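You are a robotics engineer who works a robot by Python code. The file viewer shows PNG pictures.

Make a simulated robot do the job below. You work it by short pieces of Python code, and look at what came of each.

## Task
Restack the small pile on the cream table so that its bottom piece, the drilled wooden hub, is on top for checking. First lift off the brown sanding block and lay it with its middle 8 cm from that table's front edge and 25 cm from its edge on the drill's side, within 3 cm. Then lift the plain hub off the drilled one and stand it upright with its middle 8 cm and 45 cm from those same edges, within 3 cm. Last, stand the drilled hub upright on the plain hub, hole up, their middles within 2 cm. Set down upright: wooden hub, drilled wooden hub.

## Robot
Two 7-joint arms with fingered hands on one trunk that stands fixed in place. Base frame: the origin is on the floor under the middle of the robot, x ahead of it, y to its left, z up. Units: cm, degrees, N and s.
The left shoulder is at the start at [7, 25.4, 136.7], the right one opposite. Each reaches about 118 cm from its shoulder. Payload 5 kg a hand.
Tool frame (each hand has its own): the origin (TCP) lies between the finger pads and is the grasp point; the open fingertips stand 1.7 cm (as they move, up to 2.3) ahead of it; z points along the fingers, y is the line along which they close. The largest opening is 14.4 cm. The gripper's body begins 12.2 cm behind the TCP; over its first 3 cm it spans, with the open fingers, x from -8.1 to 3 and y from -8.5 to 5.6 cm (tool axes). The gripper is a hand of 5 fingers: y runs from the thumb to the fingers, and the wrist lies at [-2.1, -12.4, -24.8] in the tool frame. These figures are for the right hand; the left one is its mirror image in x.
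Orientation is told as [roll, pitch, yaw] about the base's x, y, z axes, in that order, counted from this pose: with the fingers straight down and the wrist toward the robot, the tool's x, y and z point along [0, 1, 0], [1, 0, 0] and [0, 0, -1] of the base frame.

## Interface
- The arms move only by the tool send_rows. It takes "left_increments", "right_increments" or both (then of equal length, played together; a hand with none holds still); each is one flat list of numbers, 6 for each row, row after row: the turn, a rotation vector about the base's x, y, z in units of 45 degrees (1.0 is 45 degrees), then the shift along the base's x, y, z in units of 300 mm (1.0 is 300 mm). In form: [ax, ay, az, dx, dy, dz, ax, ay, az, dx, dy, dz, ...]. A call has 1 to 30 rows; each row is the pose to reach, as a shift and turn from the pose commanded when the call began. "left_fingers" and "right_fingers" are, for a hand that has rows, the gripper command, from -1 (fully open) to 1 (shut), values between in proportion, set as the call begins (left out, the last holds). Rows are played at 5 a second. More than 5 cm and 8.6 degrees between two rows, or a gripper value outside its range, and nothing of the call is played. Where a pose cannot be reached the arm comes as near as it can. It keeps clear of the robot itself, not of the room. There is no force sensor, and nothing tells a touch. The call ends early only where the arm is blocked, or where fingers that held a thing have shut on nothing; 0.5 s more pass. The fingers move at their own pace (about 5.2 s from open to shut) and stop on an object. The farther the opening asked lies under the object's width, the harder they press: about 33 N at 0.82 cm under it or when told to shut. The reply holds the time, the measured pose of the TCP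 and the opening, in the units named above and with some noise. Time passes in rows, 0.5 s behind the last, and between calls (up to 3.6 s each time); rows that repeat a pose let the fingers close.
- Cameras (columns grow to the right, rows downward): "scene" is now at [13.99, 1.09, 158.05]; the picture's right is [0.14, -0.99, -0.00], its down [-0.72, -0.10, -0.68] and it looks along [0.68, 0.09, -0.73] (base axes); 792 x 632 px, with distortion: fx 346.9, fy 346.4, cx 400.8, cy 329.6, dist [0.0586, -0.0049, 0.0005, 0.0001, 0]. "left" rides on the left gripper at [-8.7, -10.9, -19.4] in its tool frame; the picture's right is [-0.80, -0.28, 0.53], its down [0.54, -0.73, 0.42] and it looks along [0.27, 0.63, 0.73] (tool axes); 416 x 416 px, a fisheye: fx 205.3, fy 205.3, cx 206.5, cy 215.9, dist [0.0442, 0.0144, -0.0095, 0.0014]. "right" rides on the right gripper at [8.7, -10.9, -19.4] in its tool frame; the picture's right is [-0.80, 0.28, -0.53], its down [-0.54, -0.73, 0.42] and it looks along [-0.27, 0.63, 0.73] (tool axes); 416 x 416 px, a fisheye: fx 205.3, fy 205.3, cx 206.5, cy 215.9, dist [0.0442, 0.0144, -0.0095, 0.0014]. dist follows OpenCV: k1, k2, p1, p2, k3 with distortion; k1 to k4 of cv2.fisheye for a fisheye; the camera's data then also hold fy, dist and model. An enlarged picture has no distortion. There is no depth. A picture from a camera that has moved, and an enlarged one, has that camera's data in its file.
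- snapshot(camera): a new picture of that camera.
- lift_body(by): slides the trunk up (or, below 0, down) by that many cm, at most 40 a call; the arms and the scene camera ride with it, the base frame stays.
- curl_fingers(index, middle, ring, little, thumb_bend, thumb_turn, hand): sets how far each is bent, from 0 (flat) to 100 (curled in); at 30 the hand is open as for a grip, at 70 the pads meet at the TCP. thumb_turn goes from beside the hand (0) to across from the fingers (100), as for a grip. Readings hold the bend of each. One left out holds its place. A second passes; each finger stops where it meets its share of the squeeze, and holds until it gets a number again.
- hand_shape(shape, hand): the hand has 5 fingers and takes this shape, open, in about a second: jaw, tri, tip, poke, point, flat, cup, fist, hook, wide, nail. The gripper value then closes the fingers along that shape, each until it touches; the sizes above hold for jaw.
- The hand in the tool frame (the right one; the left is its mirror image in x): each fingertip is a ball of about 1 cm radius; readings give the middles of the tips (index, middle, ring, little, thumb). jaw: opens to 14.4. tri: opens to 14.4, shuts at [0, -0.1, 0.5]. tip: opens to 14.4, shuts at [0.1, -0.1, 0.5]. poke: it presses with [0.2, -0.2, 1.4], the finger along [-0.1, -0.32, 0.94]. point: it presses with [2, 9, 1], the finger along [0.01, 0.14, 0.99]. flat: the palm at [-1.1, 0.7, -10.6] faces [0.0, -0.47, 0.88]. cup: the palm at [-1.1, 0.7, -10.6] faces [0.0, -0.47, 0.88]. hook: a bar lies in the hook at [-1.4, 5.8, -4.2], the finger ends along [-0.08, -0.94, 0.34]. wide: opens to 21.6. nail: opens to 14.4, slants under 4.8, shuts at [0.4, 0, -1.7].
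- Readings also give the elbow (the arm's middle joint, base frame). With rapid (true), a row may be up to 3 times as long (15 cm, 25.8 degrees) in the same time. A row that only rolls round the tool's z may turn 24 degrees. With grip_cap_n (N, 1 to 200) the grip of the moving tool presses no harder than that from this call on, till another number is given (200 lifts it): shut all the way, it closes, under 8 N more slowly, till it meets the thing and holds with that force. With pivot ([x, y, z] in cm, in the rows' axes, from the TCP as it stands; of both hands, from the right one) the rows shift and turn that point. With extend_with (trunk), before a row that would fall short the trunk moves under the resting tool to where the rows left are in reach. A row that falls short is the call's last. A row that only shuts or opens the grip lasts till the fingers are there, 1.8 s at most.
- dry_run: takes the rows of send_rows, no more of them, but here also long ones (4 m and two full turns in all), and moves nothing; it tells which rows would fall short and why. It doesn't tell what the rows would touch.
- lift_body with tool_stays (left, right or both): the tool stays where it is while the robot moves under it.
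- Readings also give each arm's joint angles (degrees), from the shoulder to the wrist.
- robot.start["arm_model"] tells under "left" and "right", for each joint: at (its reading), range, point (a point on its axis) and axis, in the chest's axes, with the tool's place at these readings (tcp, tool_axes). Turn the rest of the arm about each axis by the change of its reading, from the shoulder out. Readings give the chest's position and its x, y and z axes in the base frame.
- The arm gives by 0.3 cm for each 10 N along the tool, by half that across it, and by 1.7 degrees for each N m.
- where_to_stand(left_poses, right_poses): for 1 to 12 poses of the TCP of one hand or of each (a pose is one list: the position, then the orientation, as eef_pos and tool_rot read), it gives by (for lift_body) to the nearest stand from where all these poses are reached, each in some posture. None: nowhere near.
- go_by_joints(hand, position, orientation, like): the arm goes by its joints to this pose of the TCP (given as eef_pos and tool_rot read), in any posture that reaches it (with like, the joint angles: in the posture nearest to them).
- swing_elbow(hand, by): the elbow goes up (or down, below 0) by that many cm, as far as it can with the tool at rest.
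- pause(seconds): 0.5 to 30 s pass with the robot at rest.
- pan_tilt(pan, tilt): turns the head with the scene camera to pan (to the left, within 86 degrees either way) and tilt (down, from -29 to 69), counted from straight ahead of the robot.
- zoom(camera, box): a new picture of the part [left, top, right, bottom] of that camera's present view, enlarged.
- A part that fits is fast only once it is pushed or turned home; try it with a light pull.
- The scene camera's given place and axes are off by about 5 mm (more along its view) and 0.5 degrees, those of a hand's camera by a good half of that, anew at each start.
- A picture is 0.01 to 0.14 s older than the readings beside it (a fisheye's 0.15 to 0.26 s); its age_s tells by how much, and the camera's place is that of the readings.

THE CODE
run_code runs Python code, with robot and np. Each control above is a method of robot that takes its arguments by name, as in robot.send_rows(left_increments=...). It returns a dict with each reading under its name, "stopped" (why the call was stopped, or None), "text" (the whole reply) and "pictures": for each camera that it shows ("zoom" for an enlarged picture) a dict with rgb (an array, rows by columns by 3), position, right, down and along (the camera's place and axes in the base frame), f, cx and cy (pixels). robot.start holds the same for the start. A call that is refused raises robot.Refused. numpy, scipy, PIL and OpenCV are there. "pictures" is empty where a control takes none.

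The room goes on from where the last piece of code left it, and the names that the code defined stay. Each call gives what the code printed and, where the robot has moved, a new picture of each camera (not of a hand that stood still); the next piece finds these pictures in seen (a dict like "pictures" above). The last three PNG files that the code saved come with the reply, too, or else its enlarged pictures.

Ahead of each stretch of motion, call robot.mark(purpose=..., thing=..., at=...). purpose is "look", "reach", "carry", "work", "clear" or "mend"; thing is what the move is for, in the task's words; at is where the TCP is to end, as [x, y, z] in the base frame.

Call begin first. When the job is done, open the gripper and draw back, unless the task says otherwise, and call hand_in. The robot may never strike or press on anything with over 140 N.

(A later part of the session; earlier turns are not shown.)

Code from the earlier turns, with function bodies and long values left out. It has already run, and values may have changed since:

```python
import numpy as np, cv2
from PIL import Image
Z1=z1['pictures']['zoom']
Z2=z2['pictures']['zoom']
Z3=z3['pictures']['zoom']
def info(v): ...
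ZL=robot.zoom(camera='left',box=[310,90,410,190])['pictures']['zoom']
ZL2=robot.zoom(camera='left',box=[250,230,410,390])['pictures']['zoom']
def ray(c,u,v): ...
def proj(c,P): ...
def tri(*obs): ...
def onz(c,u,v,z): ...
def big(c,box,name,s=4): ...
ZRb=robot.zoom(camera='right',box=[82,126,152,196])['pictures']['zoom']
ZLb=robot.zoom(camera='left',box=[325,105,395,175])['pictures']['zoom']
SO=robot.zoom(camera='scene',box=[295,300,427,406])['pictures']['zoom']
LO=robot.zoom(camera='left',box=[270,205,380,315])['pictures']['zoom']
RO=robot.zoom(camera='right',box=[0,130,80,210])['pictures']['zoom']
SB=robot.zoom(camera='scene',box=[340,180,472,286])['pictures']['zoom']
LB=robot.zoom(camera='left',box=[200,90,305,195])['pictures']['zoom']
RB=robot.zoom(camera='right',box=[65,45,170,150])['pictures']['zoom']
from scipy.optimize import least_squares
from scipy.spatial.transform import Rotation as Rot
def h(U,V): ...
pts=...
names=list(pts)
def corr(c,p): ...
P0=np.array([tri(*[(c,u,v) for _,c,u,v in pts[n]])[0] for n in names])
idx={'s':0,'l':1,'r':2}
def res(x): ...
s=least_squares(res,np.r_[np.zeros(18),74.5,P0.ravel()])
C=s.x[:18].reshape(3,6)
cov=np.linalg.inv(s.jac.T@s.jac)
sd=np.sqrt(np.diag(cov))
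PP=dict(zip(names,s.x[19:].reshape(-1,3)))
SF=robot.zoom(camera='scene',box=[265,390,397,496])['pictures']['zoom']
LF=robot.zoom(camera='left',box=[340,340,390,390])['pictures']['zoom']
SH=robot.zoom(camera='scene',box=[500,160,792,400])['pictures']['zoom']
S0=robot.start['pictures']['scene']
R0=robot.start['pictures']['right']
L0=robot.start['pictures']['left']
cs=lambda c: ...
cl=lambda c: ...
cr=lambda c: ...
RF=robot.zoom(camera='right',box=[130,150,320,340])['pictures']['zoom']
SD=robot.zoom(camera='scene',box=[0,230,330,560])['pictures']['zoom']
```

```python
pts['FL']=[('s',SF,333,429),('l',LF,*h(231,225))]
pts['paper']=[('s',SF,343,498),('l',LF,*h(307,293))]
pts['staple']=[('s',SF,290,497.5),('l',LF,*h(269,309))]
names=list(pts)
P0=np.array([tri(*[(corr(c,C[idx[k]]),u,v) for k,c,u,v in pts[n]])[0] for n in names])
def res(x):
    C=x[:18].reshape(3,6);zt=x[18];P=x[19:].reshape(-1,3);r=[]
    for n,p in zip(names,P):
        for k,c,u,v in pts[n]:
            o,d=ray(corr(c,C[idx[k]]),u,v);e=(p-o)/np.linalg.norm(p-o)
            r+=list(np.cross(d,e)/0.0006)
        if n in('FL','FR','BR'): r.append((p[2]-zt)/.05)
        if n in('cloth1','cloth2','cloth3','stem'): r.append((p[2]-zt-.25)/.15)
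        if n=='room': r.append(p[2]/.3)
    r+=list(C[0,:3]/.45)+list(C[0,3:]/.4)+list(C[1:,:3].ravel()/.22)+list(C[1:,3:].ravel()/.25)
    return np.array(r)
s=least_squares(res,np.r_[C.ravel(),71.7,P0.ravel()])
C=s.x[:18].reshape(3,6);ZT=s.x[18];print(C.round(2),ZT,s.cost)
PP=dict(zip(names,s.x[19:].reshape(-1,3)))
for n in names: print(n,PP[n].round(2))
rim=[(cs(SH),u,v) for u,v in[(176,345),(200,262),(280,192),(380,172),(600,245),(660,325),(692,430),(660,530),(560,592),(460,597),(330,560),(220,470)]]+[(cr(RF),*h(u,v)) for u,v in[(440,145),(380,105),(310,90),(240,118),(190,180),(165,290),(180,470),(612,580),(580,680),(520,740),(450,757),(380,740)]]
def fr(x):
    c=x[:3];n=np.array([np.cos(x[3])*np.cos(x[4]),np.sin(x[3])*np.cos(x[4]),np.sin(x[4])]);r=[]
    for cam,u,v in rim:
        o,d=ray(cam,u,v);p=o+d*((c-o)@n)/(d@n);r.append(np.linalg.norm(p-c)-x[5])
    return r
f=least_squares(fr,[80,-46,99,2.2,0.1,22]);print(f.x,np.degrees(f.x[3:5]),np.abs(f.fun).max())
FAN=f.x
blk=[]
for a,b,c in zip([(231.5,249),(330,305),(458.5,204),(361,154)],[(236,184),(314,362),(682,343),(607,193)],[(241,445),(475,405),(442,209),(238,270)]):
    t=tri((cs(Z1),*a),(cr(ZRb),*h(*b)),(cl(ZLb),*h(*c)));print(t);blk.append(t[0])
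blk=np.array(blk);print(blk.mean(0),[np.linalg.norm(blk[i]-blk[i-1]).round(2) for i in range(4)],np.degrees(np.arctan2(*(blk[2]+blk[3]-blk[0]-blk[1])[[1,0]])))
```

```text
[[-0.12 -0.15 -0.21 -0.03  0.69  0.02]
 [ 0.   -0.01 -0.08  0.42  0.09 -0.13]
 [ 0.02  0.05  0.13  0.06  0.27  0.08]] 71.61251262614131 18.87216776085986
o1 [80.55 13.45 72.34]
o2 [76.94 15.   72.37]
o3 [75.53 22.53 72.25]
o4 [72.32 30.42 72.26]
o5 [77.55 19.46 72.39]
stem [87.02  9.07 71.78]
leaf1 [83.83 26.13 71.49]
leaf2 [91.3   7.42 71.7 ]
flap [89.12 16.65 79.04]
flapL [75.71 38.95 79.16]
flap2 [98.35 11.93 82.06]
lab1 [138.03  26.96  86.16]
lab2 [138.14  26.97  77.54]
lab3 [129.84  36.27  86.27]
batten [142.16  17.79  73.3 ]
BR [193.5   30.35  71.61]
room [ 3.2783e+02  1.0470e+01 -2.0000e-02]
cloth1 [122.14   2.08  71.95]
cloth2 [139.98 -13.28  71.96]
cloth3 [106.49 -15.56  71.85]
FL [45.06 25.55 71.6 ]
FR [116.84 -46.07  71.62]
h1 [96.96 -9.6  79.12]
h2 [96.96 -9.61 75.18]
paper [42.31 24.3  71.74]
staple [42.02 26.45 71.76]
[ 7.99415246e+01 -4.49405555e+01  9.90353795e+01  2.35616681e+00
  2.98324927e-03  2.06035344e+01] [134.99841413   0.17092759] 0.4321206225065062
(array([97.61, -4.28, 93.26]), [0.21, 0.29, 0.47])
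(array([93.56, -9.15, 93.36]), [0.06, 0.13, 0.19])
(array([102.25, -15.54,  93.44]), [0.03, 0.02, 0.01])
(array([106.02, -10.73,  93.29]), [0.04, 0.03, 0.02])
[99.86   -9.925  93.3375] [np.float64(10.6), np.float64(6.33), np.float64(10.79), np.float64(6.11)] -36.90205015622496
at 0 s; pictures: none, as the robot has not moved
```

```python
def z1p(U,V): return (200+U/2-.25,140+V/2-.25)
cams=[(cs(Z1),z1p),(cr(ZRb),h),(cl(ZLb),h)]
ring=[[[(52,795),(75,830),(120,855),(170,864),(220,862),(260,848),(290,820)],[(266,670),(290,710),(340,738),(390,745),(440,733),(465,705)],[(202,700),(230,725),(280,733),(330,722),(365,700)]],
[[(90,545),(110,578),(160,607),(200,619),(245,622),(290,615),(325,598),(342,578)],[(297,525),(320,555),(370,588),(420,601),(470,597),(500,578)],[(215,587),(240,606),(290,614),(340,604),(385,583)]],
[[(409,295),(395,315),(370,332),(340,340)],[(440,416),(480,423),(520,421),(555,410)],[]]]
def fh(x):
    r=[]
    for k in range(3):
        for (c,f),L in zip(cams,ring[k]):
            for U,V in L: r.append(np.linalg.norm(onz(c,*f(U,V),x[3+k])[:2]-x[:2])-x[2]+(0.1 if k!=1 else 0))
    return r
g=least_squares(fh,[100,-10,3.7,71.6,81,90]);print(g.x.round(2),np.abs(g.fun).max())
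print('block bottom corner',tri((cs(Z1),*z1p(250,408)),(cr(ZRb),*h(312,421)),(cl(ZLb),*h(466,461))))
for U,V in [(166,610),(243,622)]:
    p=onz(cs(Z1),*z1p(U,V),g.x[4]);print(p,np.degrees(np.arctan2(*(p[:2]-g.x[:2])[::-1])))
print('upper slot',tri((cs(Z1),*z1p(178,568)),(cr(ZRb),*h(319,520)),(cl(ZLb),*h(344,579))),tri((cs(Z1),*z1p(252,579)),(cr(ZRb),*h(369,557)),(cl(ZLb),*h(393,558))))
def circ(c,r,z): t=np.linspace(0,2*np.pi,60);return np.c_[c[0]+r*np.cos(t),c[1]+r*np.sin(t),np.full(60,z)]
def overlay(c,curves,name,s=2):
    im=cv2.resize(c['rgb'],None,fx=s,fy=s,interpolation=cv2.INTER_CUBIC).copy()
    for cu in curves:
        p=(proj(c,cu)+.5)*s-.5
        cv2.polylines(im,[np.round(p*16).astype(np.int32)],False,(255,0,0),1,cv2.LINE_AA,4)
    Image.fromarray(im).save(name)
cu=[circ(g.x,g.x[2],z) for z in g.x[3:]]
overlay(cs(Z1),cu,'a.png',1);overlay(cr(ZRb),cu,'b.png')
FL=PP['FL'][:2];U_=(PP['FR']-PP['FL'])[:2];U_/=np.linalg.norm(U_);V_=np.array([-U_[1],U_[0]])
uv=lambda p:np.array([(np.array(p)[:2]-FL)@U_,(np.array(p)[:2]-FL)@V_]).round(2)
xy=lambda u,v:FL+u*U_+v*V_
print('left edge',uv(onz(cs(SF),89,0,ZT)),'front',uv(onz(cs(SF),791,121,ZT)),uv(PP['BR']),uv(PP['FR']))
print(xy(25,8),xy(45,8),[uv(onz(cs(SO),u,v,72.38)) for u,v in[(575,317),(534,370),(479,380),(385,377)]],uv(PP['stem']),uv(PP['leaf2']),uv(g.x))
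print('brush',tri((cs(Z1),469,504),(cl(ZLb),*h(578,505)),(cr(ZRb),*h(550,765))),'peg',tri((cs(Z1),138,293),(cl(ZL),40,291)))
```

```text
[99.8  -9.92  3.66 71.6  81.28 90.67] 0.14936927718553275
block bottom corner (array([93.55, -9.29, 90.84]), [0.05, 0.04, 0.04])
[96.38461131 -8.47303764 81.27542057] 157.00404294923138
[ 96.19691257 -10.50735931  81.27542057] -170.80945013727873
upper slot (array([96.54, -8.64, 82.72]), [0.06, 0.03, 0.07]) (array([ 96.31, -10.51,  82.69]), [0.03, 0.04, 0.08])
left edge [ 0.59 25.58] front [23.59 -0.06] [101.68 108.24] [101.4  -0. ]
[68.4095377 13.5540641] [82.56656214 -0.57316702] [array([33.71, 16.56]), array([29.99, 15.03]), array([27.38, 16.21]), array([23.65, 19.28])] [41.34 17.97] [45.54 19.83] [63.81 13.56]
brush (array([ 95.71, -18.53,  78.91]), [0.16, 0.07, 0.11]) peg (array([ 1.0616e+02, -7.0000e-02,  8.2770e+01]), [0.02, 0.02])
at 0 s; pictures: a.png, b.png
```

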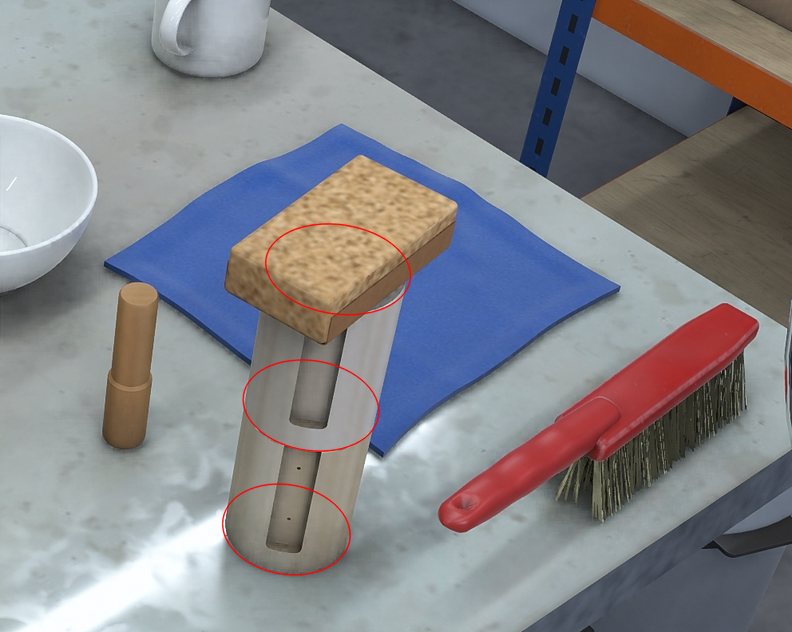

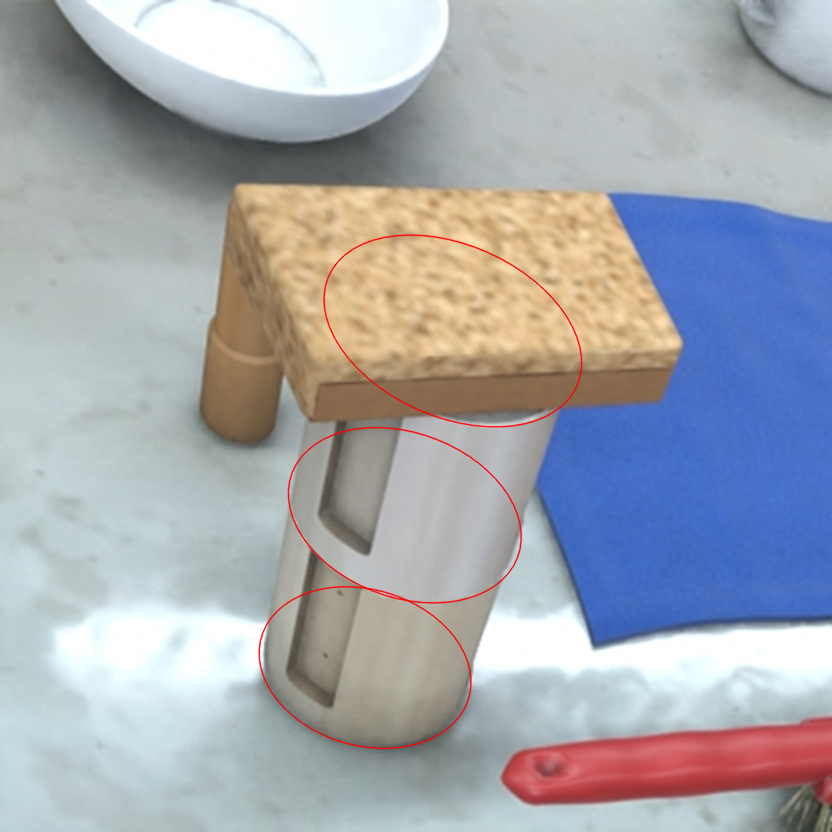

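```python
from scipy.spatial.transform import Slerp
R00=np.array([[0,1,0],[1,0,0],[0,0,-1.]]).T
def RR(rpy): return Rot.from_euler('xyz',rpy,degrees=True)
cmd={'p':np.array(robot.start['right_eef_pos']),'R':RR([0,0,0])}
def row(p,R): return list((R*cmd['R'].inv()).as_rotvec(degrees=True)/45)+list((np.array(p)-cmd['p'])/30)
def dry(poses):
    return robot.dry_run(right_increments=[float(x) for p in poses for x in row(p[:3],RR(p[3:]))])['text']
print(dry([[85,-15,112,0,0,30],[99.9,-9.9,102,0,0,53],[99.9,-9.9,93.3,0,0,53]]))
print(dry([[85,-15,112,0,0,0],[99.8,-9.9,102,0,0,-27],[99.8,-9.9,88,0,0,-27],[99.8,-9.9,78.5,0,0,-27]]))
print(dry([[85,-15,112,0,0,30],[68.2,13.3,85,0,0,45],[68.2,13.3,74.2,0,0,45]]))
print(dry([[85,-15,112,0,0,0],[82.6,-.6,90,0,0,-27],[82.6,-.6,78.5,0,0,-27]]))
print(robot.where_to_stand(right_poses=[[99.9,-9.9,93.3,0,0,53],[99.8,-9.9,78.5,0,0,-27],[68.2,13.3,74.2,0,0,45],[82.6,-.6,78.5,0,0,-27]])['text'])
```

```text
right hand would fall short: row 2, 3 (row 2: joint 7 at its end (1 is at the shoulder); short by 12.5 cm and 16.0 degrees; another posture of the arm reaches the last pose; with extend_with the robot looks for a place from which the rows are in reach)
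right fingertips at the last pose, as now bent (base frame): [[103.9, -2.9, 93.0], [106.0, -4.3, 92.9], [107.9, -5.6, 93.5], [109.5, -7.2, 96.1], [94.8, -16.5, 93.2]]
every row is in reach
right fingertips at the last pose, as now bent (base frame): [[107.3, -12.8, 78.2], [106.3, -15.1, 78.1], [105.3, -17.1, 78.7], [104.1, -19.0, 81.3], [92.3, -6.1, 78.4]]
every row is in reach
right fingertips at the last pose, as now bent (base frame): [[73.2, 19.7, 73.9], [75.0, 18.0, 73.8], [76.7, 16.4, 74.4], [78.1, 14.6, 77.0], [62.2, 7.4, 74.1]]
every row is in reach
right fingertips at the last pose, as now bent (base frame): [[90.1, -3.5, 78.2], [89.1, -5.8, 78.1], [88.1, -7.8, 78.7], [86.9, -9.7, 81.3], [75.1, 3.2, 78.4]]
by: None
at 0 s; pictures: scene
```

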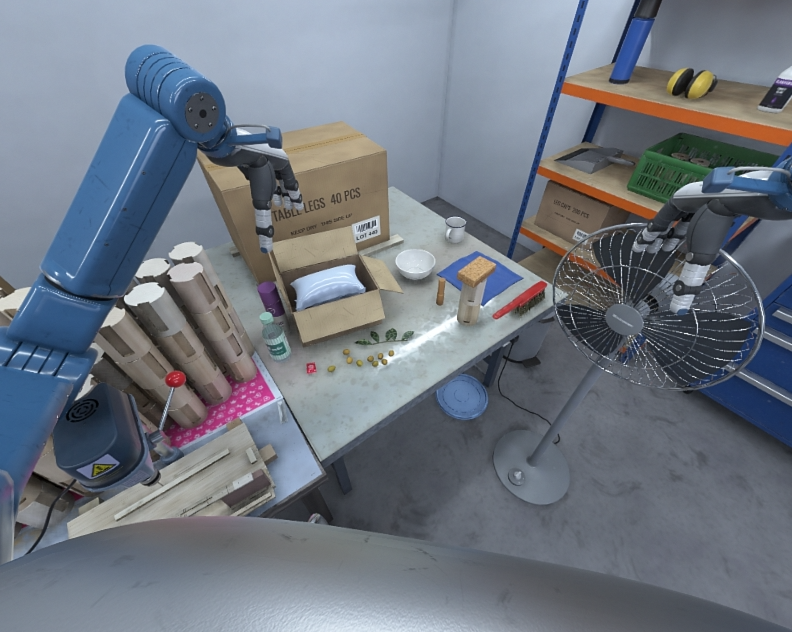

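```python
AM=robot.start['arm_model']
chest={'p':np.array(robot.start['chest position']),'A':np.array(robot.start['chest axes']).T}
def fk(side,q,dz=0):
    m=AM[side];R=np.eye(3);t=np.zeros(3);P=[]
    for i in range(7):
        p=np.array(m['point'][i]);P.append(R@p+t)
        a=np.array(m['axis'][i]);Ri=Rot.from_rotvec(a/np.linalg.norm(a)*np.radians(q[i]-m['at'][i])).as_matrix()
        t=R@(p-Ri@p)+t;R=R@Ri
    P.append(R@np.array(m['tcp'])+t)
    P=np.array(P)@chest['A'].T+chest['p']+[0,0,dz]
    return P,chest['A']@R@np.array(m['tool_axes']).T
def ik(side,p,R,q0,dz=0):
    rg=np.array(AM[side]['range']);Rt=R.as_matrix()@R00
    def f(q):
        P,Rm=fk(side,q,dz)
        return np.r_[P[-1]-p,Rot.from_matrix(Rm@Rt.T).as_rotvec(degrees=True)*.5,(q-q0)*.003]
    s=least_squares(f,np.clip(q0,rg[:,0]+1e-3,rg[:,1]-1e-3),bounds=(rg[:,0],rg[:,1]));return s.x,np.linalg.norm(s.fun[:6])
def follow(side,p1,R1,q=None,n=8,dz=0):
    q=np.array(AM[side]['at'] if q is None else q,float);P,Rm=fk(side,q,dz);sl=Slerp([0,1],Rot.concatenate([Rot.from_matrix(Rm@R00.T),R1]))
    for t in np.linspace(0,1,n+1)[1:]: q,e=ik(side,P[-1]+(np.array(p1)-P[-1])*t,sl(t),q,dz)
    return q,e
for side in('right','left'):
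    for rpy in([0,0,53],[-10,0,53],[-20,0,53],[0,0,-37],[0,0,-127],[15,0,-127]):
        q,e=follow(side,[99.9,-9.9,93.5],RR(rpy));P,_=fk(side,q);print(side,rpy,q.round(0),round(e,2),'elbow',P[3].round(0),'wrist',P[5].round(0))
for p,rpy in[([99.8,-9.9,78.5],[0,0,-27]),([99.8,-9.9,88],[0,0,-27]),([99.8,-9.9,78.5],[0,0,-90]),([82.6,-.6,78.5],[0,0,-27]),([68.4,13.5,74.3],[0,0,-45])]:
  for side in('right','left'):
    q,e=follow(side,p,RR(rpy));P,_=fk(side,q);print(side,p,rpy,q.round(0),round(e,2),'elbow',P[3].round(0),'wrist',P[5].round(0))
print(dry([[85,-15,112,0,0,-20],[99.9,-9.9,102,0,0,-37],[99.9,-9.9,93.3,0,0,-37]]))
for ps in ([99.9,-9.9,93.3,0,0,53],[99.9,-9.9,93.3,0,0,-37],[99.8,-9.9,78.5,0,0,-27]): print(robot.where_to_stand(right_poses=[ps])['text'])
```

```text
right [0, 0, 53] [  92.   20. -124.   65.  -90.   20. -172.] 8.73 elbow [ 52. -39. 137.] wrist [ 84. -17. 117.]
right [-10, 0, 53] [  96.   16. -133.   64.  -90.   15. -172.] 5.58 elbow [ 53. -36. 139.] wrist [ 84. -16. 117.]
right [-20, 0, 53] [  98.   12. -140.   62.  -90.   12. -172.] 2.3 elbow [ 53. -33. 141.] wrist [ 85. -15. 117.]
right [0, 0, -37] [  67.    4.  -61.   43. -160.   78. -106.] 0.0 elbow [ 51. -25. 120.] wrist [ 89.  -4. 118.]
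right [0, 0, -127] [  78.  -11.  -65.    9. -141.   99.  -36.] 9.72 elbow [ 52. -13. 129.] wrist [ 93.  -2. 121.]
right [15, 0, -127] [  76.  -14.  -64.    9. -152.   96.  -28.] 7.25 elbow [ 51. -11. 127.] wrist [ 91.   2. 119.]
left [0, 0, 53] [ 75. -23. -62.   9.  16. -74.  92.] 4.49 elbow [ 48.   4. 127.] wrist [ 86. -15. 119.]
left [-10, 0, 53] [ 73. -23. -53.   9.   7. -69.  97.] 1.58 elbow [ 48.   5. 127.] wrist [ 86. -15. 118.]
left [-20, 0, 53] [ 63. -17. -43.  30.  -7. -73. 101.] 0.0 elbow [ 48.  10. 119.] wrist [ 84. -14. 116.]
left [0, 0, -37] [ 71. -12. -40.  16.  46. -50. -20.] 0.01 elbow [ 51.  14. 125.] wrist [ 91.  -1. 118.]
left [0, 0, -127] [  76.  -12.  -40.    9.   69.  -80. -113.] 12.1 elbow [ 52.  14. 128.] wrist [ 93.   3. 121.]
left [15, 0, -127] [  75.  -11.  -37.    9.   73.  -75. -122.] 7.99 elbow [ 52.  15. 128.] wrist [ 93.   5. 119.]
right [99.8, -9.9, 78.5] [0, 0, -27] [  62.   -2.  -62.   25. -162.   56. -114.] 0.0 elbow [ 49. -21. 116.] wrist [ 88.  -6. 103.]
left [99.8, -9.9, 78.5] [0, 0, -27] [ 64. -15. -41.   9.  37. -33.  -9.] 2.64 elbow [ 48.  11. 120.] wrist [ 87.  -2. 104.]
right [99.8, -9.9, 88] [0, 0, -27] [  64.    5.  -62.   43. -160.   69. -114.] 0.0 elbow [ 50. -27. 117.] wrist [ 88.  -6. 113.]
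left [99.8, -9.9, 88] [0, 0, -27] [ 70. -15. -40.  10.  38. -42.  -8.] 0.14 elbow [ 50.  11. 124.] wrist [ 90.  -2. 113.]
right [99.8, -9.9, 78.5] [0, 0, -90] [  67.  -12.  -61.    9. -161.   78.  -62.] 7.57 elbow [ 49. -13. 121.] wrist [ 88.  -1. 106.]
left [99.8, -9.9, 78.5] [0, 0, -90] [ 66. -11. -35.   9.  68. -55. -89.] 9.74 elbow [ 50.  15. 121.] wrist [ 89.   4. 106.]
right [82.6, -0.6, 78.5] [0, 0, -27] [  53.   11.  -74.   71. -164.   82.  -92.] 0.0 elbow [ 45. -31. 109.] wrist [ 71.   3. 103.]
left [82.6, -0.6, 78.5] [0, 0, -27] [ 39.  13. -48.  75.  27. -59.  15.] 0.0 elbow [ 38.  33. 102.] wrist [ 72.   7. 103.]
right [68.4, 13.5, 74.3] [0, 0, -45] [  49.   -4.  -84.   68. -164.  100.  -64.] 0.0 elbow [ 43. -19. 107.] wrist [58. 21. 99.]
left [68.4, 13.5, 74.3] [0, 0, -45] [ 23.  32. -42.  95.  44. -55.  -9.] 0.0 elbow [ 26.  48. 100.] wrist [61. 24. 99.]
every row is in reach
right fingertips at the last pose, as now bent (base frame): [[106.8, -14.1, 93.0], [105.4, -16.1, 92.9], [104.1, -18.0, 93.5], [102.5, -19.6, 96.1], [93.2, -4.9, 93.2]]
by: None
by: -10.0
by: -30.0
at 0 s; pictures: scene
```

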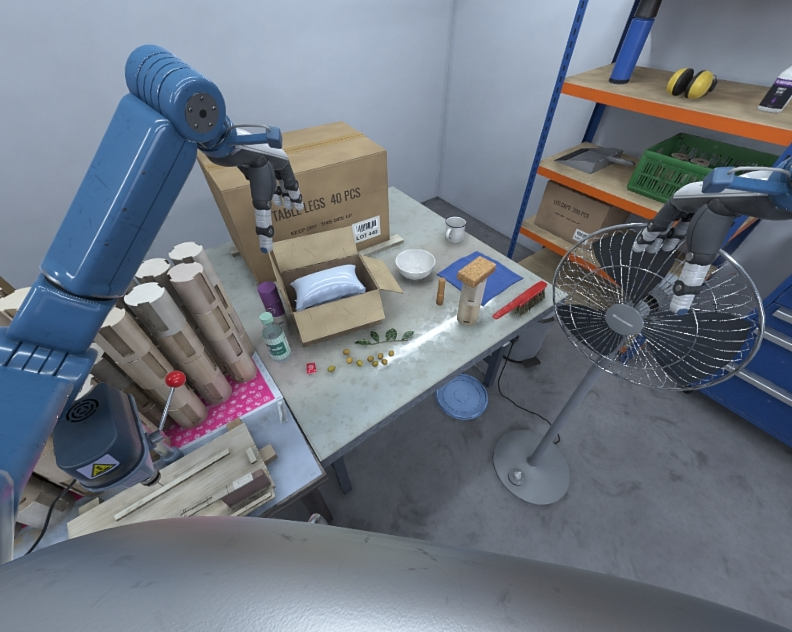

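```python
from scipy.interpolate import BSpline
cmd['yaw']=0.0
def plan(ctrl,v=3.8,a0=1.0,a1=0.7):
    # ctrl: control points [x,y,z,yaw] of a clamped quadratic B-spline from the commanded pose
    W=np.array([list(cmd['p'])+[cmd['yaw']]]+[list(c) for c in ctrl],float);k=min(2,len(W)-1)
    kn=np.r_[np.zeros(k),np.linspace(0,1,len(W)-k+1),np.ones(k)]
    D=BSpline(kn,W,k)(np.linspace(0,1,1500));d=np.diff(D,axis=0)
    ds=np.maximum(np.linalg.norm(d[:,:3],axis=1),np.abs(d[:,3])*.6)+1e-9;S=np.r_[0,np.cumsum(ds)];m=(S[1:]+S[:-1])/2
    vel=np.minimum(v,np.minimum(np.sqrt(2*a0*m),np.sqrt(2*a1*(S[-1]-m))));T=np.r_[0,np.cumsum(ds/vel)]
    n=int(np.ceil(T[-1]));t=np.linspace(0,T[-1],n+1)[1:]
    return np.stack([np.interp(t,T,D[:,i]) for i in range(4)],1)
def incs(P): return [float(x) for p in P for x in row(p[:3],RR([0,0,p[3]]))]
def show(r): print({k:r[k] for k in('stopped','time','right_eef_pos','right_tool_rot','right_grip_width','right_fingertips','right_joint angles','right_elbow','chest position','left_eef_pos','left_elbow')})
def go(P,opening=None,**kw):
    if opening is not None: kw['right_fingers']=float(np.clip(1-opening/7.2,-1,1))
    r=robot.send_rows(right_increments=incs(P),**kw)
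    cmd['p']=np.array(P[-1][:3]);cmd['yaw']=float(P[-1][3]);cmd['R']=RR([0,0,cmd['yaw']]);show(r)
    if r['stopped']: print(r['text'])
    return r
def hold(n): return np.array([list(cmd['p'])+[cmd['yaw']]]*n)
def tool(p,yaw,q): return np.array(p)+np.array(q)@(RR([0,0,yaw]).as_matrix()@R00).T
def fan_d(Q):
    n=np.array([-.7071,.7071,0]);d=np.atleast_2d(Q)-FAN[:3];a=d@n;rad=np.linalg.norm(d-np.outer(a,n),axis=1)
    return np.hypot(np.maximum(np.abs(a)-4.3,0),np.maximum(rad-21,0)).min()
HP=np.array([[2,9.3,1.6],[-5,9.3,1],[-7.2,9,-1.7],[-8.2,10,-6],[0,-9.4,1.5],[-8.2,0,-12]])
P=plan([[70,-23,120.5,-3],[88,-9,117,-25],[100.64,-8.89,107,-37],[100.64,-8.89,99.5,-37]])
print(len(P),[round(fan_d(tool(p[:3],p[3],HP)),1) for p in P])
t=robot.dry_run(right_increments=incs(P))['text'];print(t)
if t.startswith('every'):
    robot.mark(purpose='reach',thing='brown sanding block',at=[100.64,-8.89,93.0])
    r=go(P)
```

```text
20 [np.float64(0.5), np.float64(1.0), np.float64(1.8), np.float64(3.4), np.float64(5.1), np.float64(6.5), np.float64(7.7), np.float64(8.7), np.float64(9.7), np.float64(10.7), np.float64(11.6), np.float64(12.4), np.float64(13.0), np.float64(13.4), np.float64(13.6), np.float64(13.6), np.float64(13.5), np.float64(13.3), np.float64(13.1), np.float64(13.0)]
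every row is in reach
right fingertips at the last pose, as now bent (base frame): [[107.5, -13.0, 99.2], [106.1, -15.1, 99.1], [104.8, -17.0, 99.7], [103.3, -18.6, 102.3], [93.9, -3.9, 99.4]]
{'stopped': None, 'time': 5.2, 'right_eef_pos': [100.34, -8.86, 99.7], 'right_tool_rot': [0.0, -0.2, -37.0], 'right_grip_width': 14.37, 'right_fingertips': [[0.96, 8.12, 0.49], [-1.59, 8.2, 0.61], [-3.93, 8.39, -0.03], [-6.06, 8.01, -2.55], [0.0, -8.25, 0.27]], 'right_joint angles': [78.3, 7.7, -81.2, 48.1, -140.4, 79.9, -98.9], 'right_elbow': [52.89, -28.1, 127.94], 'chest position': [0.97, 0.28, 136.71], 'left_eef_pos': [75.55, 34.96, 118.85], 'left_elbow': [35.58, 56.48, 116.39]}
at 5 s; pictures: scene, right
```

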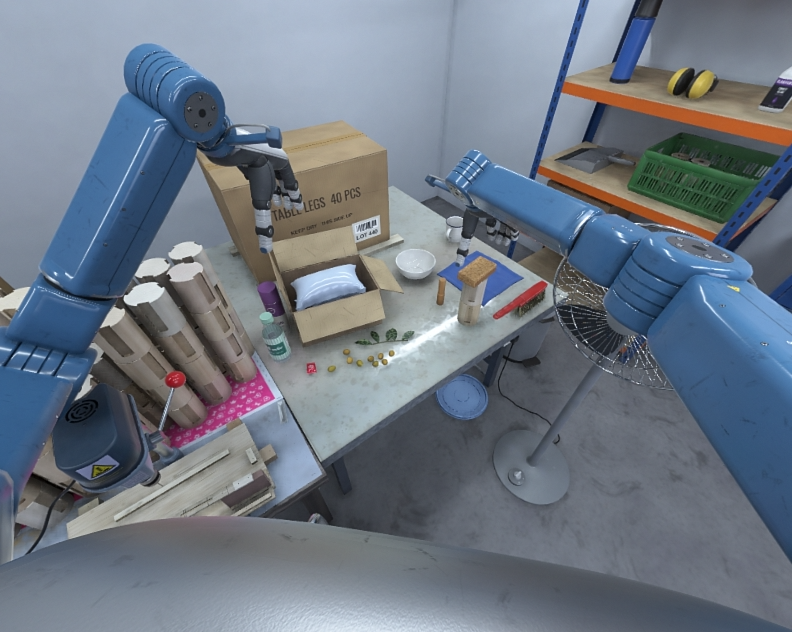

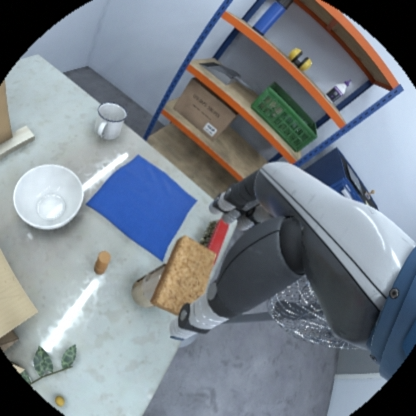

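```python
def crn(c):
    # right camera correction carried with the camera
    A0=np.array([R0['right'],R0['down'],R0['along']]).T;A=np.array([c['right'],c['down'],c['along']]).T;M=A@A0.T
    return corr(c,np.r_[M@C[2,:3],M@C[2,3:]])
R1=robot.zoom(camera='right',box=[110,185,280,355])['pictures']['zoom']
S1=robot.zoom(camera='scene',box=[410,200,560,330])['pictures']['zoom']
info(R1);info(S1)
for U,V in[(0,0)]:pass
tips=tool(r['right_eef_pos'],-37,r['right_fingertips'])
cu=[np.r_[blk,blk[:1]],circ(g.x,3.6,71.6),circ(g.x,3.6,81.2)]+[np.array([t,t-[0,0,6.7]]) for t in tips]
overlay(crn(R1),cu,'a.png');overlay(cs(S1),cu,'b.png',1)
```

```text
{'position': array([ 96.87,   4.79, 118.99]), 'right': array([-0.2526, -0.8059,  0.5355]), 'down': array([-9.046e-01,  3.000e-04, -4.262e-01]), 'along': array([ 0.3433, -0.5921, -0.729 ]), 'f': 408.9, 'cx': 239.5, 'cy': 68.3, 'age_s': 0.224}
{'position': array([ 14.22,   1.37, 158.03]), 'right': array([ 1.373e-01, -9.905e-01,  6.000e-04]), 'down': array([-0.7255, -0.1009, -0.6808]), 'along': array([ 0.6744,  0.0931, -0.7325]), 'f': 1697.5, 'cx': -11.2, 'cy': 630.2, 'age_s': 0.019}
at 5 s; pictures: a.png, b.png
```

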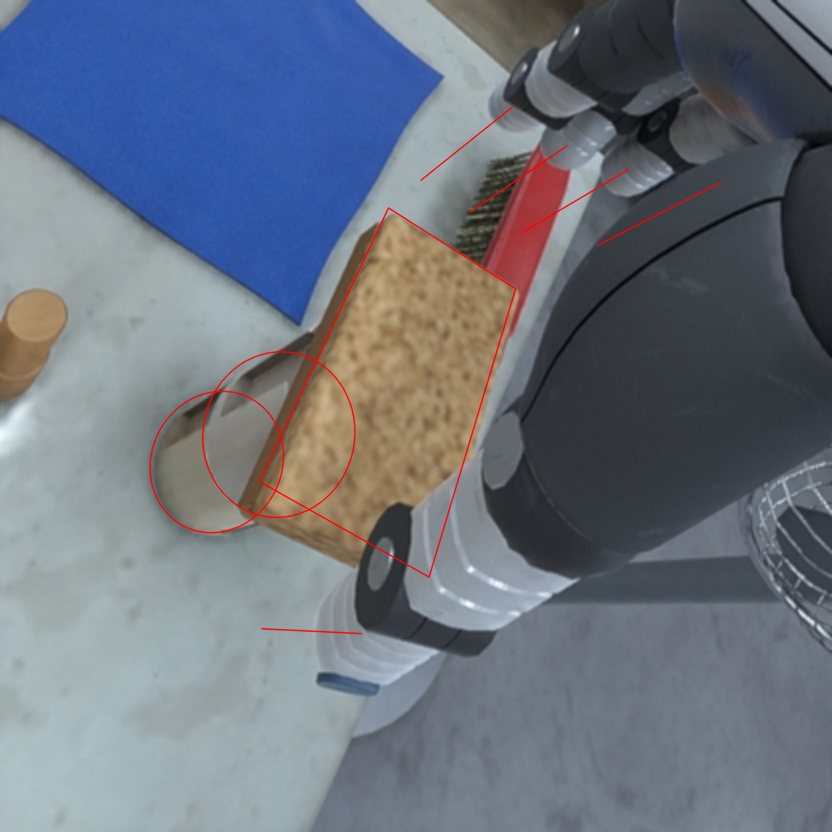

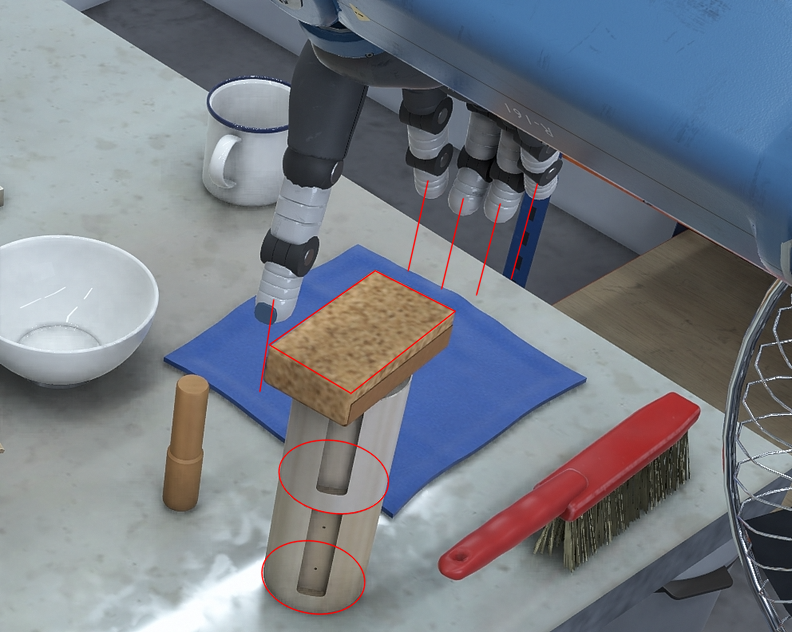

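```python
r=go(plan([[100.7,-8.9,92.9,-37]]))
r=go(hold(2),opening=9.7,grip_cap_n=15)
R1=robot.zoom(camera='right',box=[110,185,280,355])['pictures']['zoom']
S1=robot.zoom(camera='scene',box=[410,215,550,330])['pictures']['zoom']
big(R1,(0,0,416,416),'a.png',2);Image.fromarray(S1['rgb']).save('b.png')
```

```text
{'stopped': None, 'time': 6.9, 'right_eef_pos': [100.57, -8.88, 93.07], 'right_tool_rot': [-0.1, -0.1, -37.0], 'right_grip_width': 14.37, 'right_fingertips': [[0.96, 8.12, 0.49], [-1.59, 8.2, 0.61], [-3.93, 8.39, -0.03], [-6.06, 8.01, -2.55], [0.0, -8.25, 0.27]], 'right_joint angles': [74.9, 5.6, -83.1, 42.8, -141.4, 74.4, -98.0], 'right_elbow': [52.5, -26.48, 124.98], 'chest position': [0.98, 0.3, 136.71], 'left_eef_pos': [75.55, 34.98, 118.84], 'left_elbow': [35.58, 56.48, 116.39]}
{'stopped': None, 'time': 8.6, 'right_eef_pos': [100.59, -8.9, 93.11], 'right_tool_rot': [-0.1, -0.1, -37.0], 'right_grip_width': 10.71, 'right_fingertips': [[0.82, 6.38, 0.64], [-1.67, 6.4, 0.55], [-3.94, 6.3, 0.03], [-5.98, 6.0, -1.72], [0.09, -6.26, 0.52]], 'right_joint angles': [74.9, 5.5, -83.1, 42.7, -141.3, 74.4, -98.1], 'right_elbow': [52.24, -26.29, 125.1], 'chest position': [0.96, 0.29, 136.72], 'left_eef_pos': [75.55, 34.97, 118.84], 'left_elbow': [35.58, 56.48, 116.39]}
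at 9 s; pictures: scene, right, a.png, b.png
```

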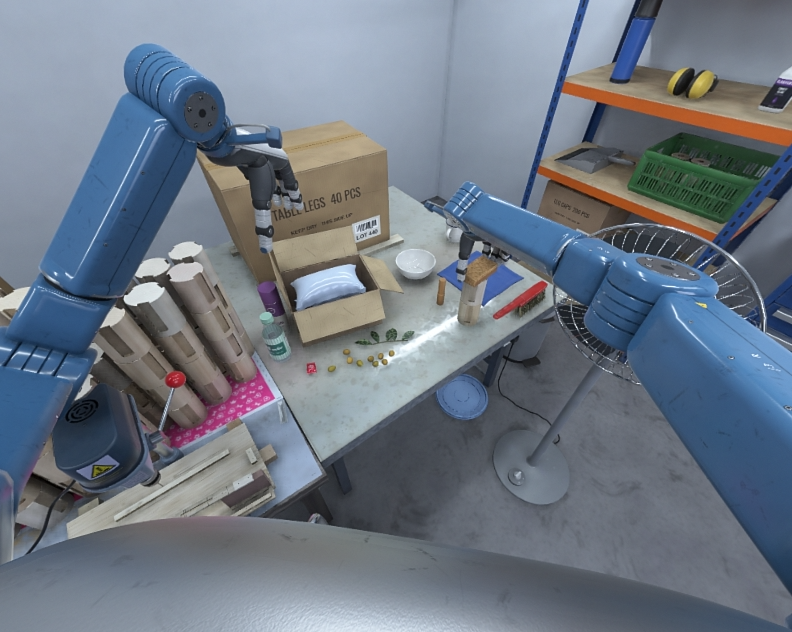

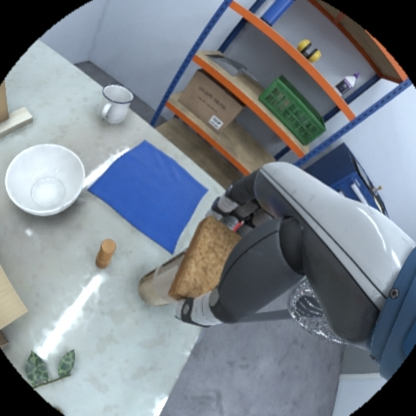

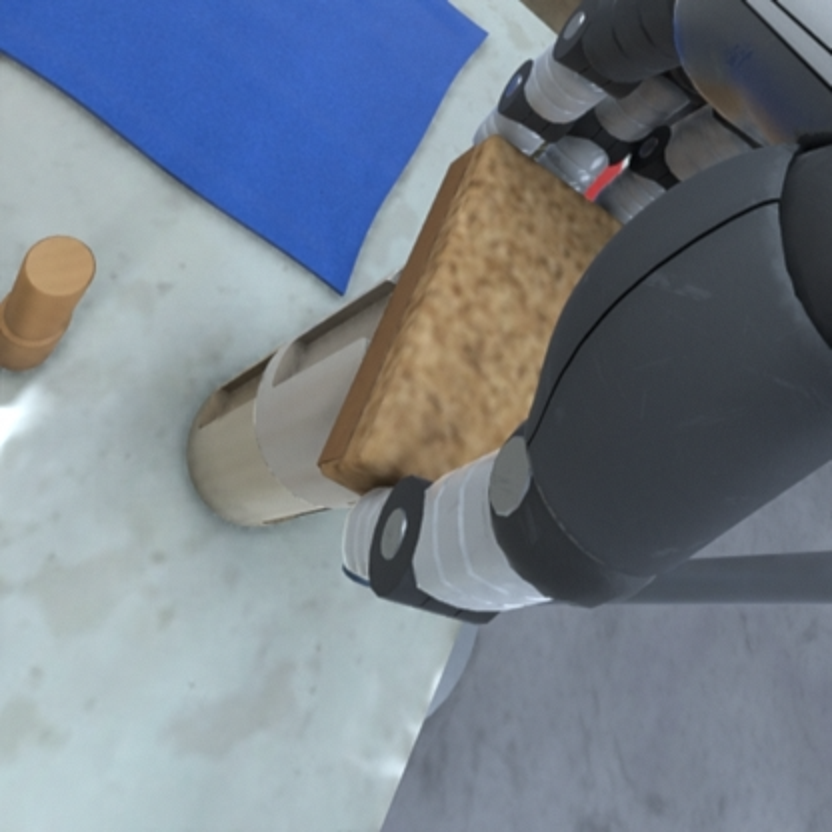

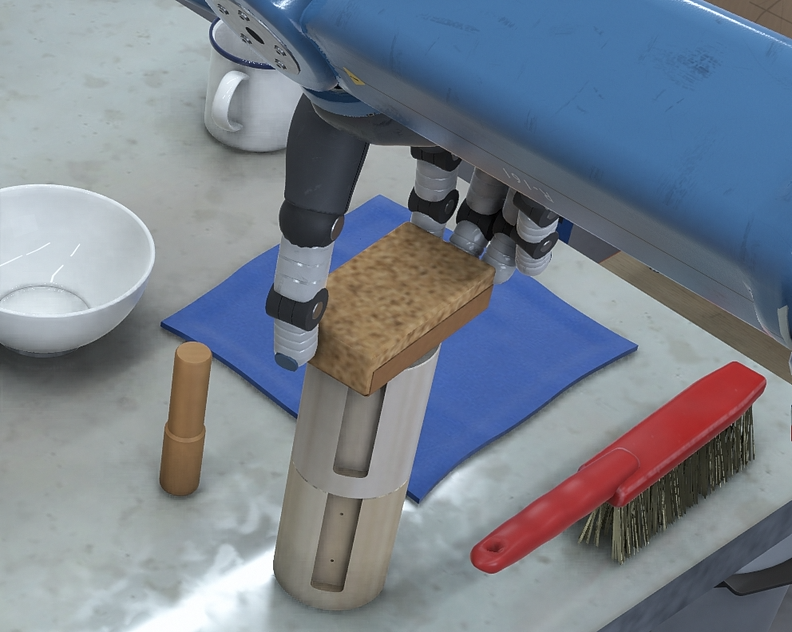

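```python
Rg=R1
T=xy(25.1,8)+1.32*V_
P=plan([[100.7,-8.9,100,-37],[86,0,97.5,-40],[T[0],T[1],86,-45],[T[0],T[1],76.5,-45]],v=3.5,a0=.7)
print(P.round(1))
t=robot.dry_run(right_increments=incs(np.r_[P,[[T[0],T[1],73.8,-45]]]))['text'];print(t)
if t.startswith('every'):
    robot.mark(purpose='carry',thing='brown sanding block',at=[float(T[0]),float(T[1]),73.9])
    r=go(P)
    R1=robot.zoom(camera='right',box=[110,185,280,355])['pictures']['zoom']
    S1=robot.zoom(camera='scene',box=[320,315,460,430])['pictures']['zoom']
    big(R1,(0,0,416,416),'a.png',2);Image.fromarray(S1['rgb']).save('b.png')
```

```text
[[100.7  -8.9  93.3 -37. ]
 [100.6  -8.8  94.4 -37. ]
 [100.2  -8.6  96.1 -37.1]
 [ 98.8  -7.7  98.  -37.4]
 [ 96.2  -6.2  98.9 -37.9]
 [ 93.2  -4.4  98.7 -38.5]
 [ 90.3  -2.5  98.1 -39.2]
 [ 87.5  -0.6  97.1 -39.8]
 [ 84.9   1.4  96.  -40.5]
 [ 82.3   3.3  94.6 -41.2]
 [ 79.9   5.4  93.2 -41.9]
 [ 77.5   7.4  91.6 -42.6]
 [ 75.2   9.3  89.8 -43.2]
 [ 73.2  11.1  87.6 -43.9]
 [ 71.5  12.6  85.  -44.4]
 [ 70.3  13.7  82.2 -44.7]
 [ 69.7  14.2  79.8 -44.9]
 [ 69.5  14.4  78.  -45. ]
 [ 69.4  14.4  76.9 -45. ]
 [ 69.4  14.4  76.5 -45. ]]
every row is in reach
right fingertips at the last pose, as now bent (base frame): [[74.4, 10.5, 73.4], [72.7, 8.8, 73.5], [71.0, 7.2, 74.0], [69.3, 5.9, 75.8], [65.0, 18.9, 73.5]]
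{'stopped': None, 'time': 13.7, 'right_eef_pos': [69.26, 14.46, 76.64], 'right_tool_rot': [-0.4, 0.3, -44.7], 'right_grip_width': 10.8, 'right_fingertips': [[0.89, 6.38, 0.65], [-1.5, 6.39, 0.61], [-3.93, 6.41, 0.03], [-6.05, 6.14, -1.75], [0.0, -6.21, 0.58]], 'right_joint angles': [63.0, -4.2, -100.2, 69.8, -143.4, 96.2, -52.9], 'right_elbow': [47.89, -18.63, 115.21], 'chest position': [0.77, 0.45, 136.6], 'left_eef_pos': [75.55, 34.97, 118.84], 'left_elbow': [35.97, 56.0, 116.48]}
at 14 s; pictures: scene, right, a.png, b.png
```

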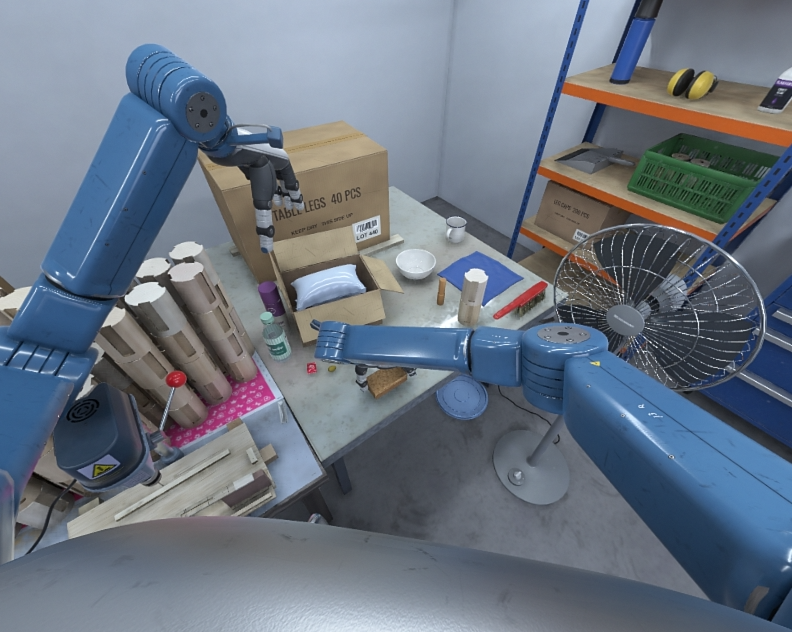

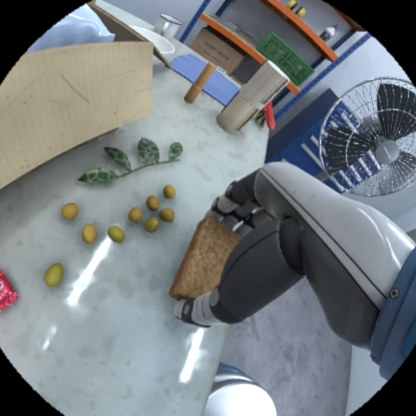

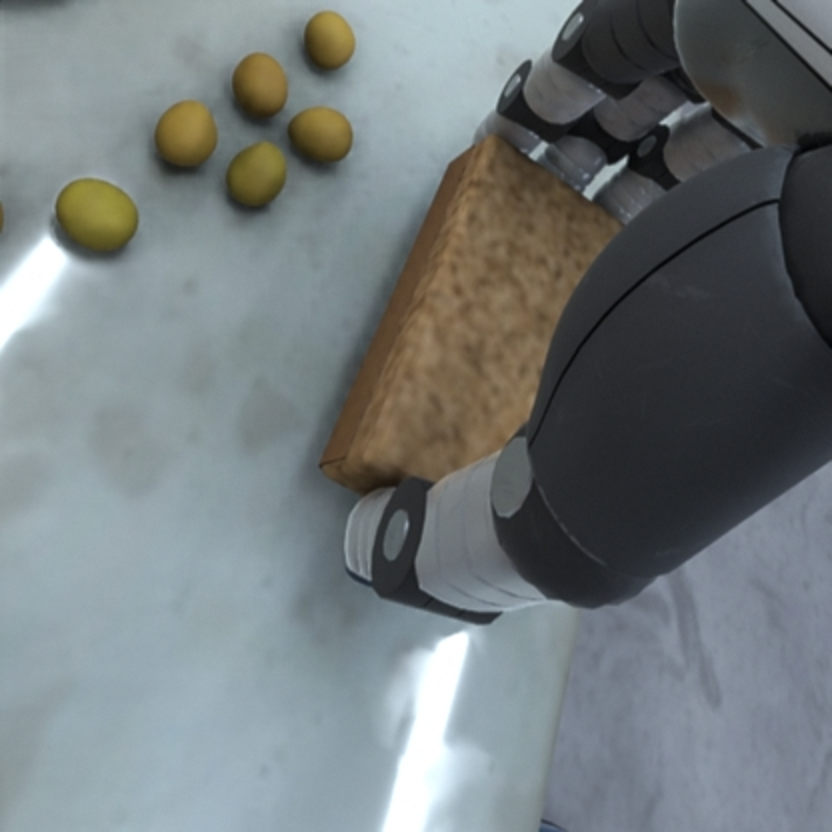

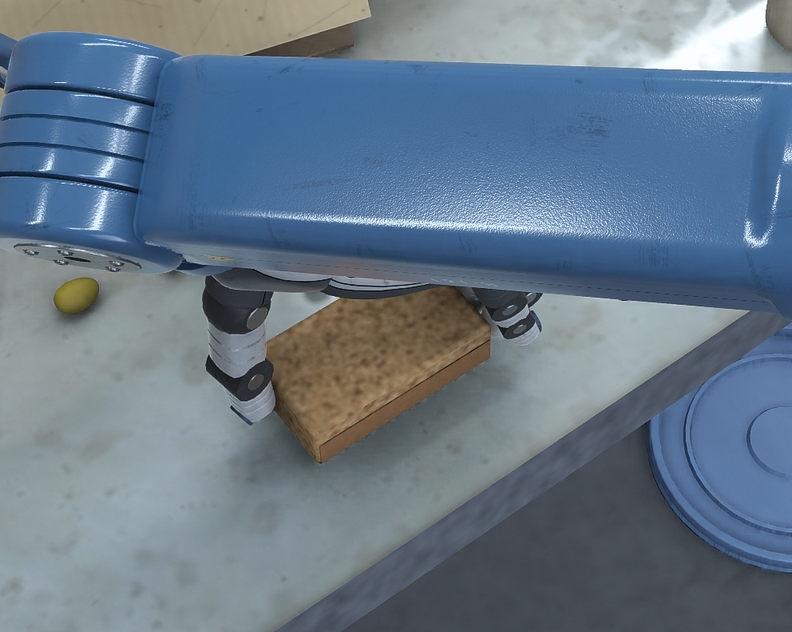

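```python
for n,p in[('o1',(329,40)),('o2',(321,135)),('o3',(96,214)),('o5',(186,133))]:
    print(n,PP[n].round(2),tri((crn(R1),*h(*p)),*[(corr(c,C[idx[k]]),u,v) for k,c,u,v in pts[n]]))
S2=robot.zoom(camera='scene',box=[410,240,542,346])['pictures']['zoom']
R2=robot.zoom(camera='right',box=[205,50,300,145])['pictures']['zoom']
R3=robot.zoom(camera='right',box=[70,110,200,240])['pictures']['zoom']
cu=[circ(g.x,3.6,z) for z in (71.6,81.15,90.7)]
overlay(cs(S2),cu,'a.png',1);overlay(crn(R2),cu,'b.png');big(R3,(0,0,416,416),'c.png',2)
```

```text
o1 [80.55 13.45 72.34] (array([80.51, 13.4 , 72.48]), [0.07, 0.01, 0.09, 0.05])
o2 [76.94 15.   72.37] (array([76.89, 14.96, 72.47]), [0.07, 0.05, 0.06, 0.02])
o3 [75.53 22.53 72.25] (array([75.51, 22.49, 72.32]), [0.06, 0.04, 0.04, 0.02])
o5 [77.55 19.46 72.39] (array([77.53, 19.44, 72.47]), [0.07, 0.06, 0.03, 0.04])
at 14 s; pictures: a.png, b.png, c.png
```

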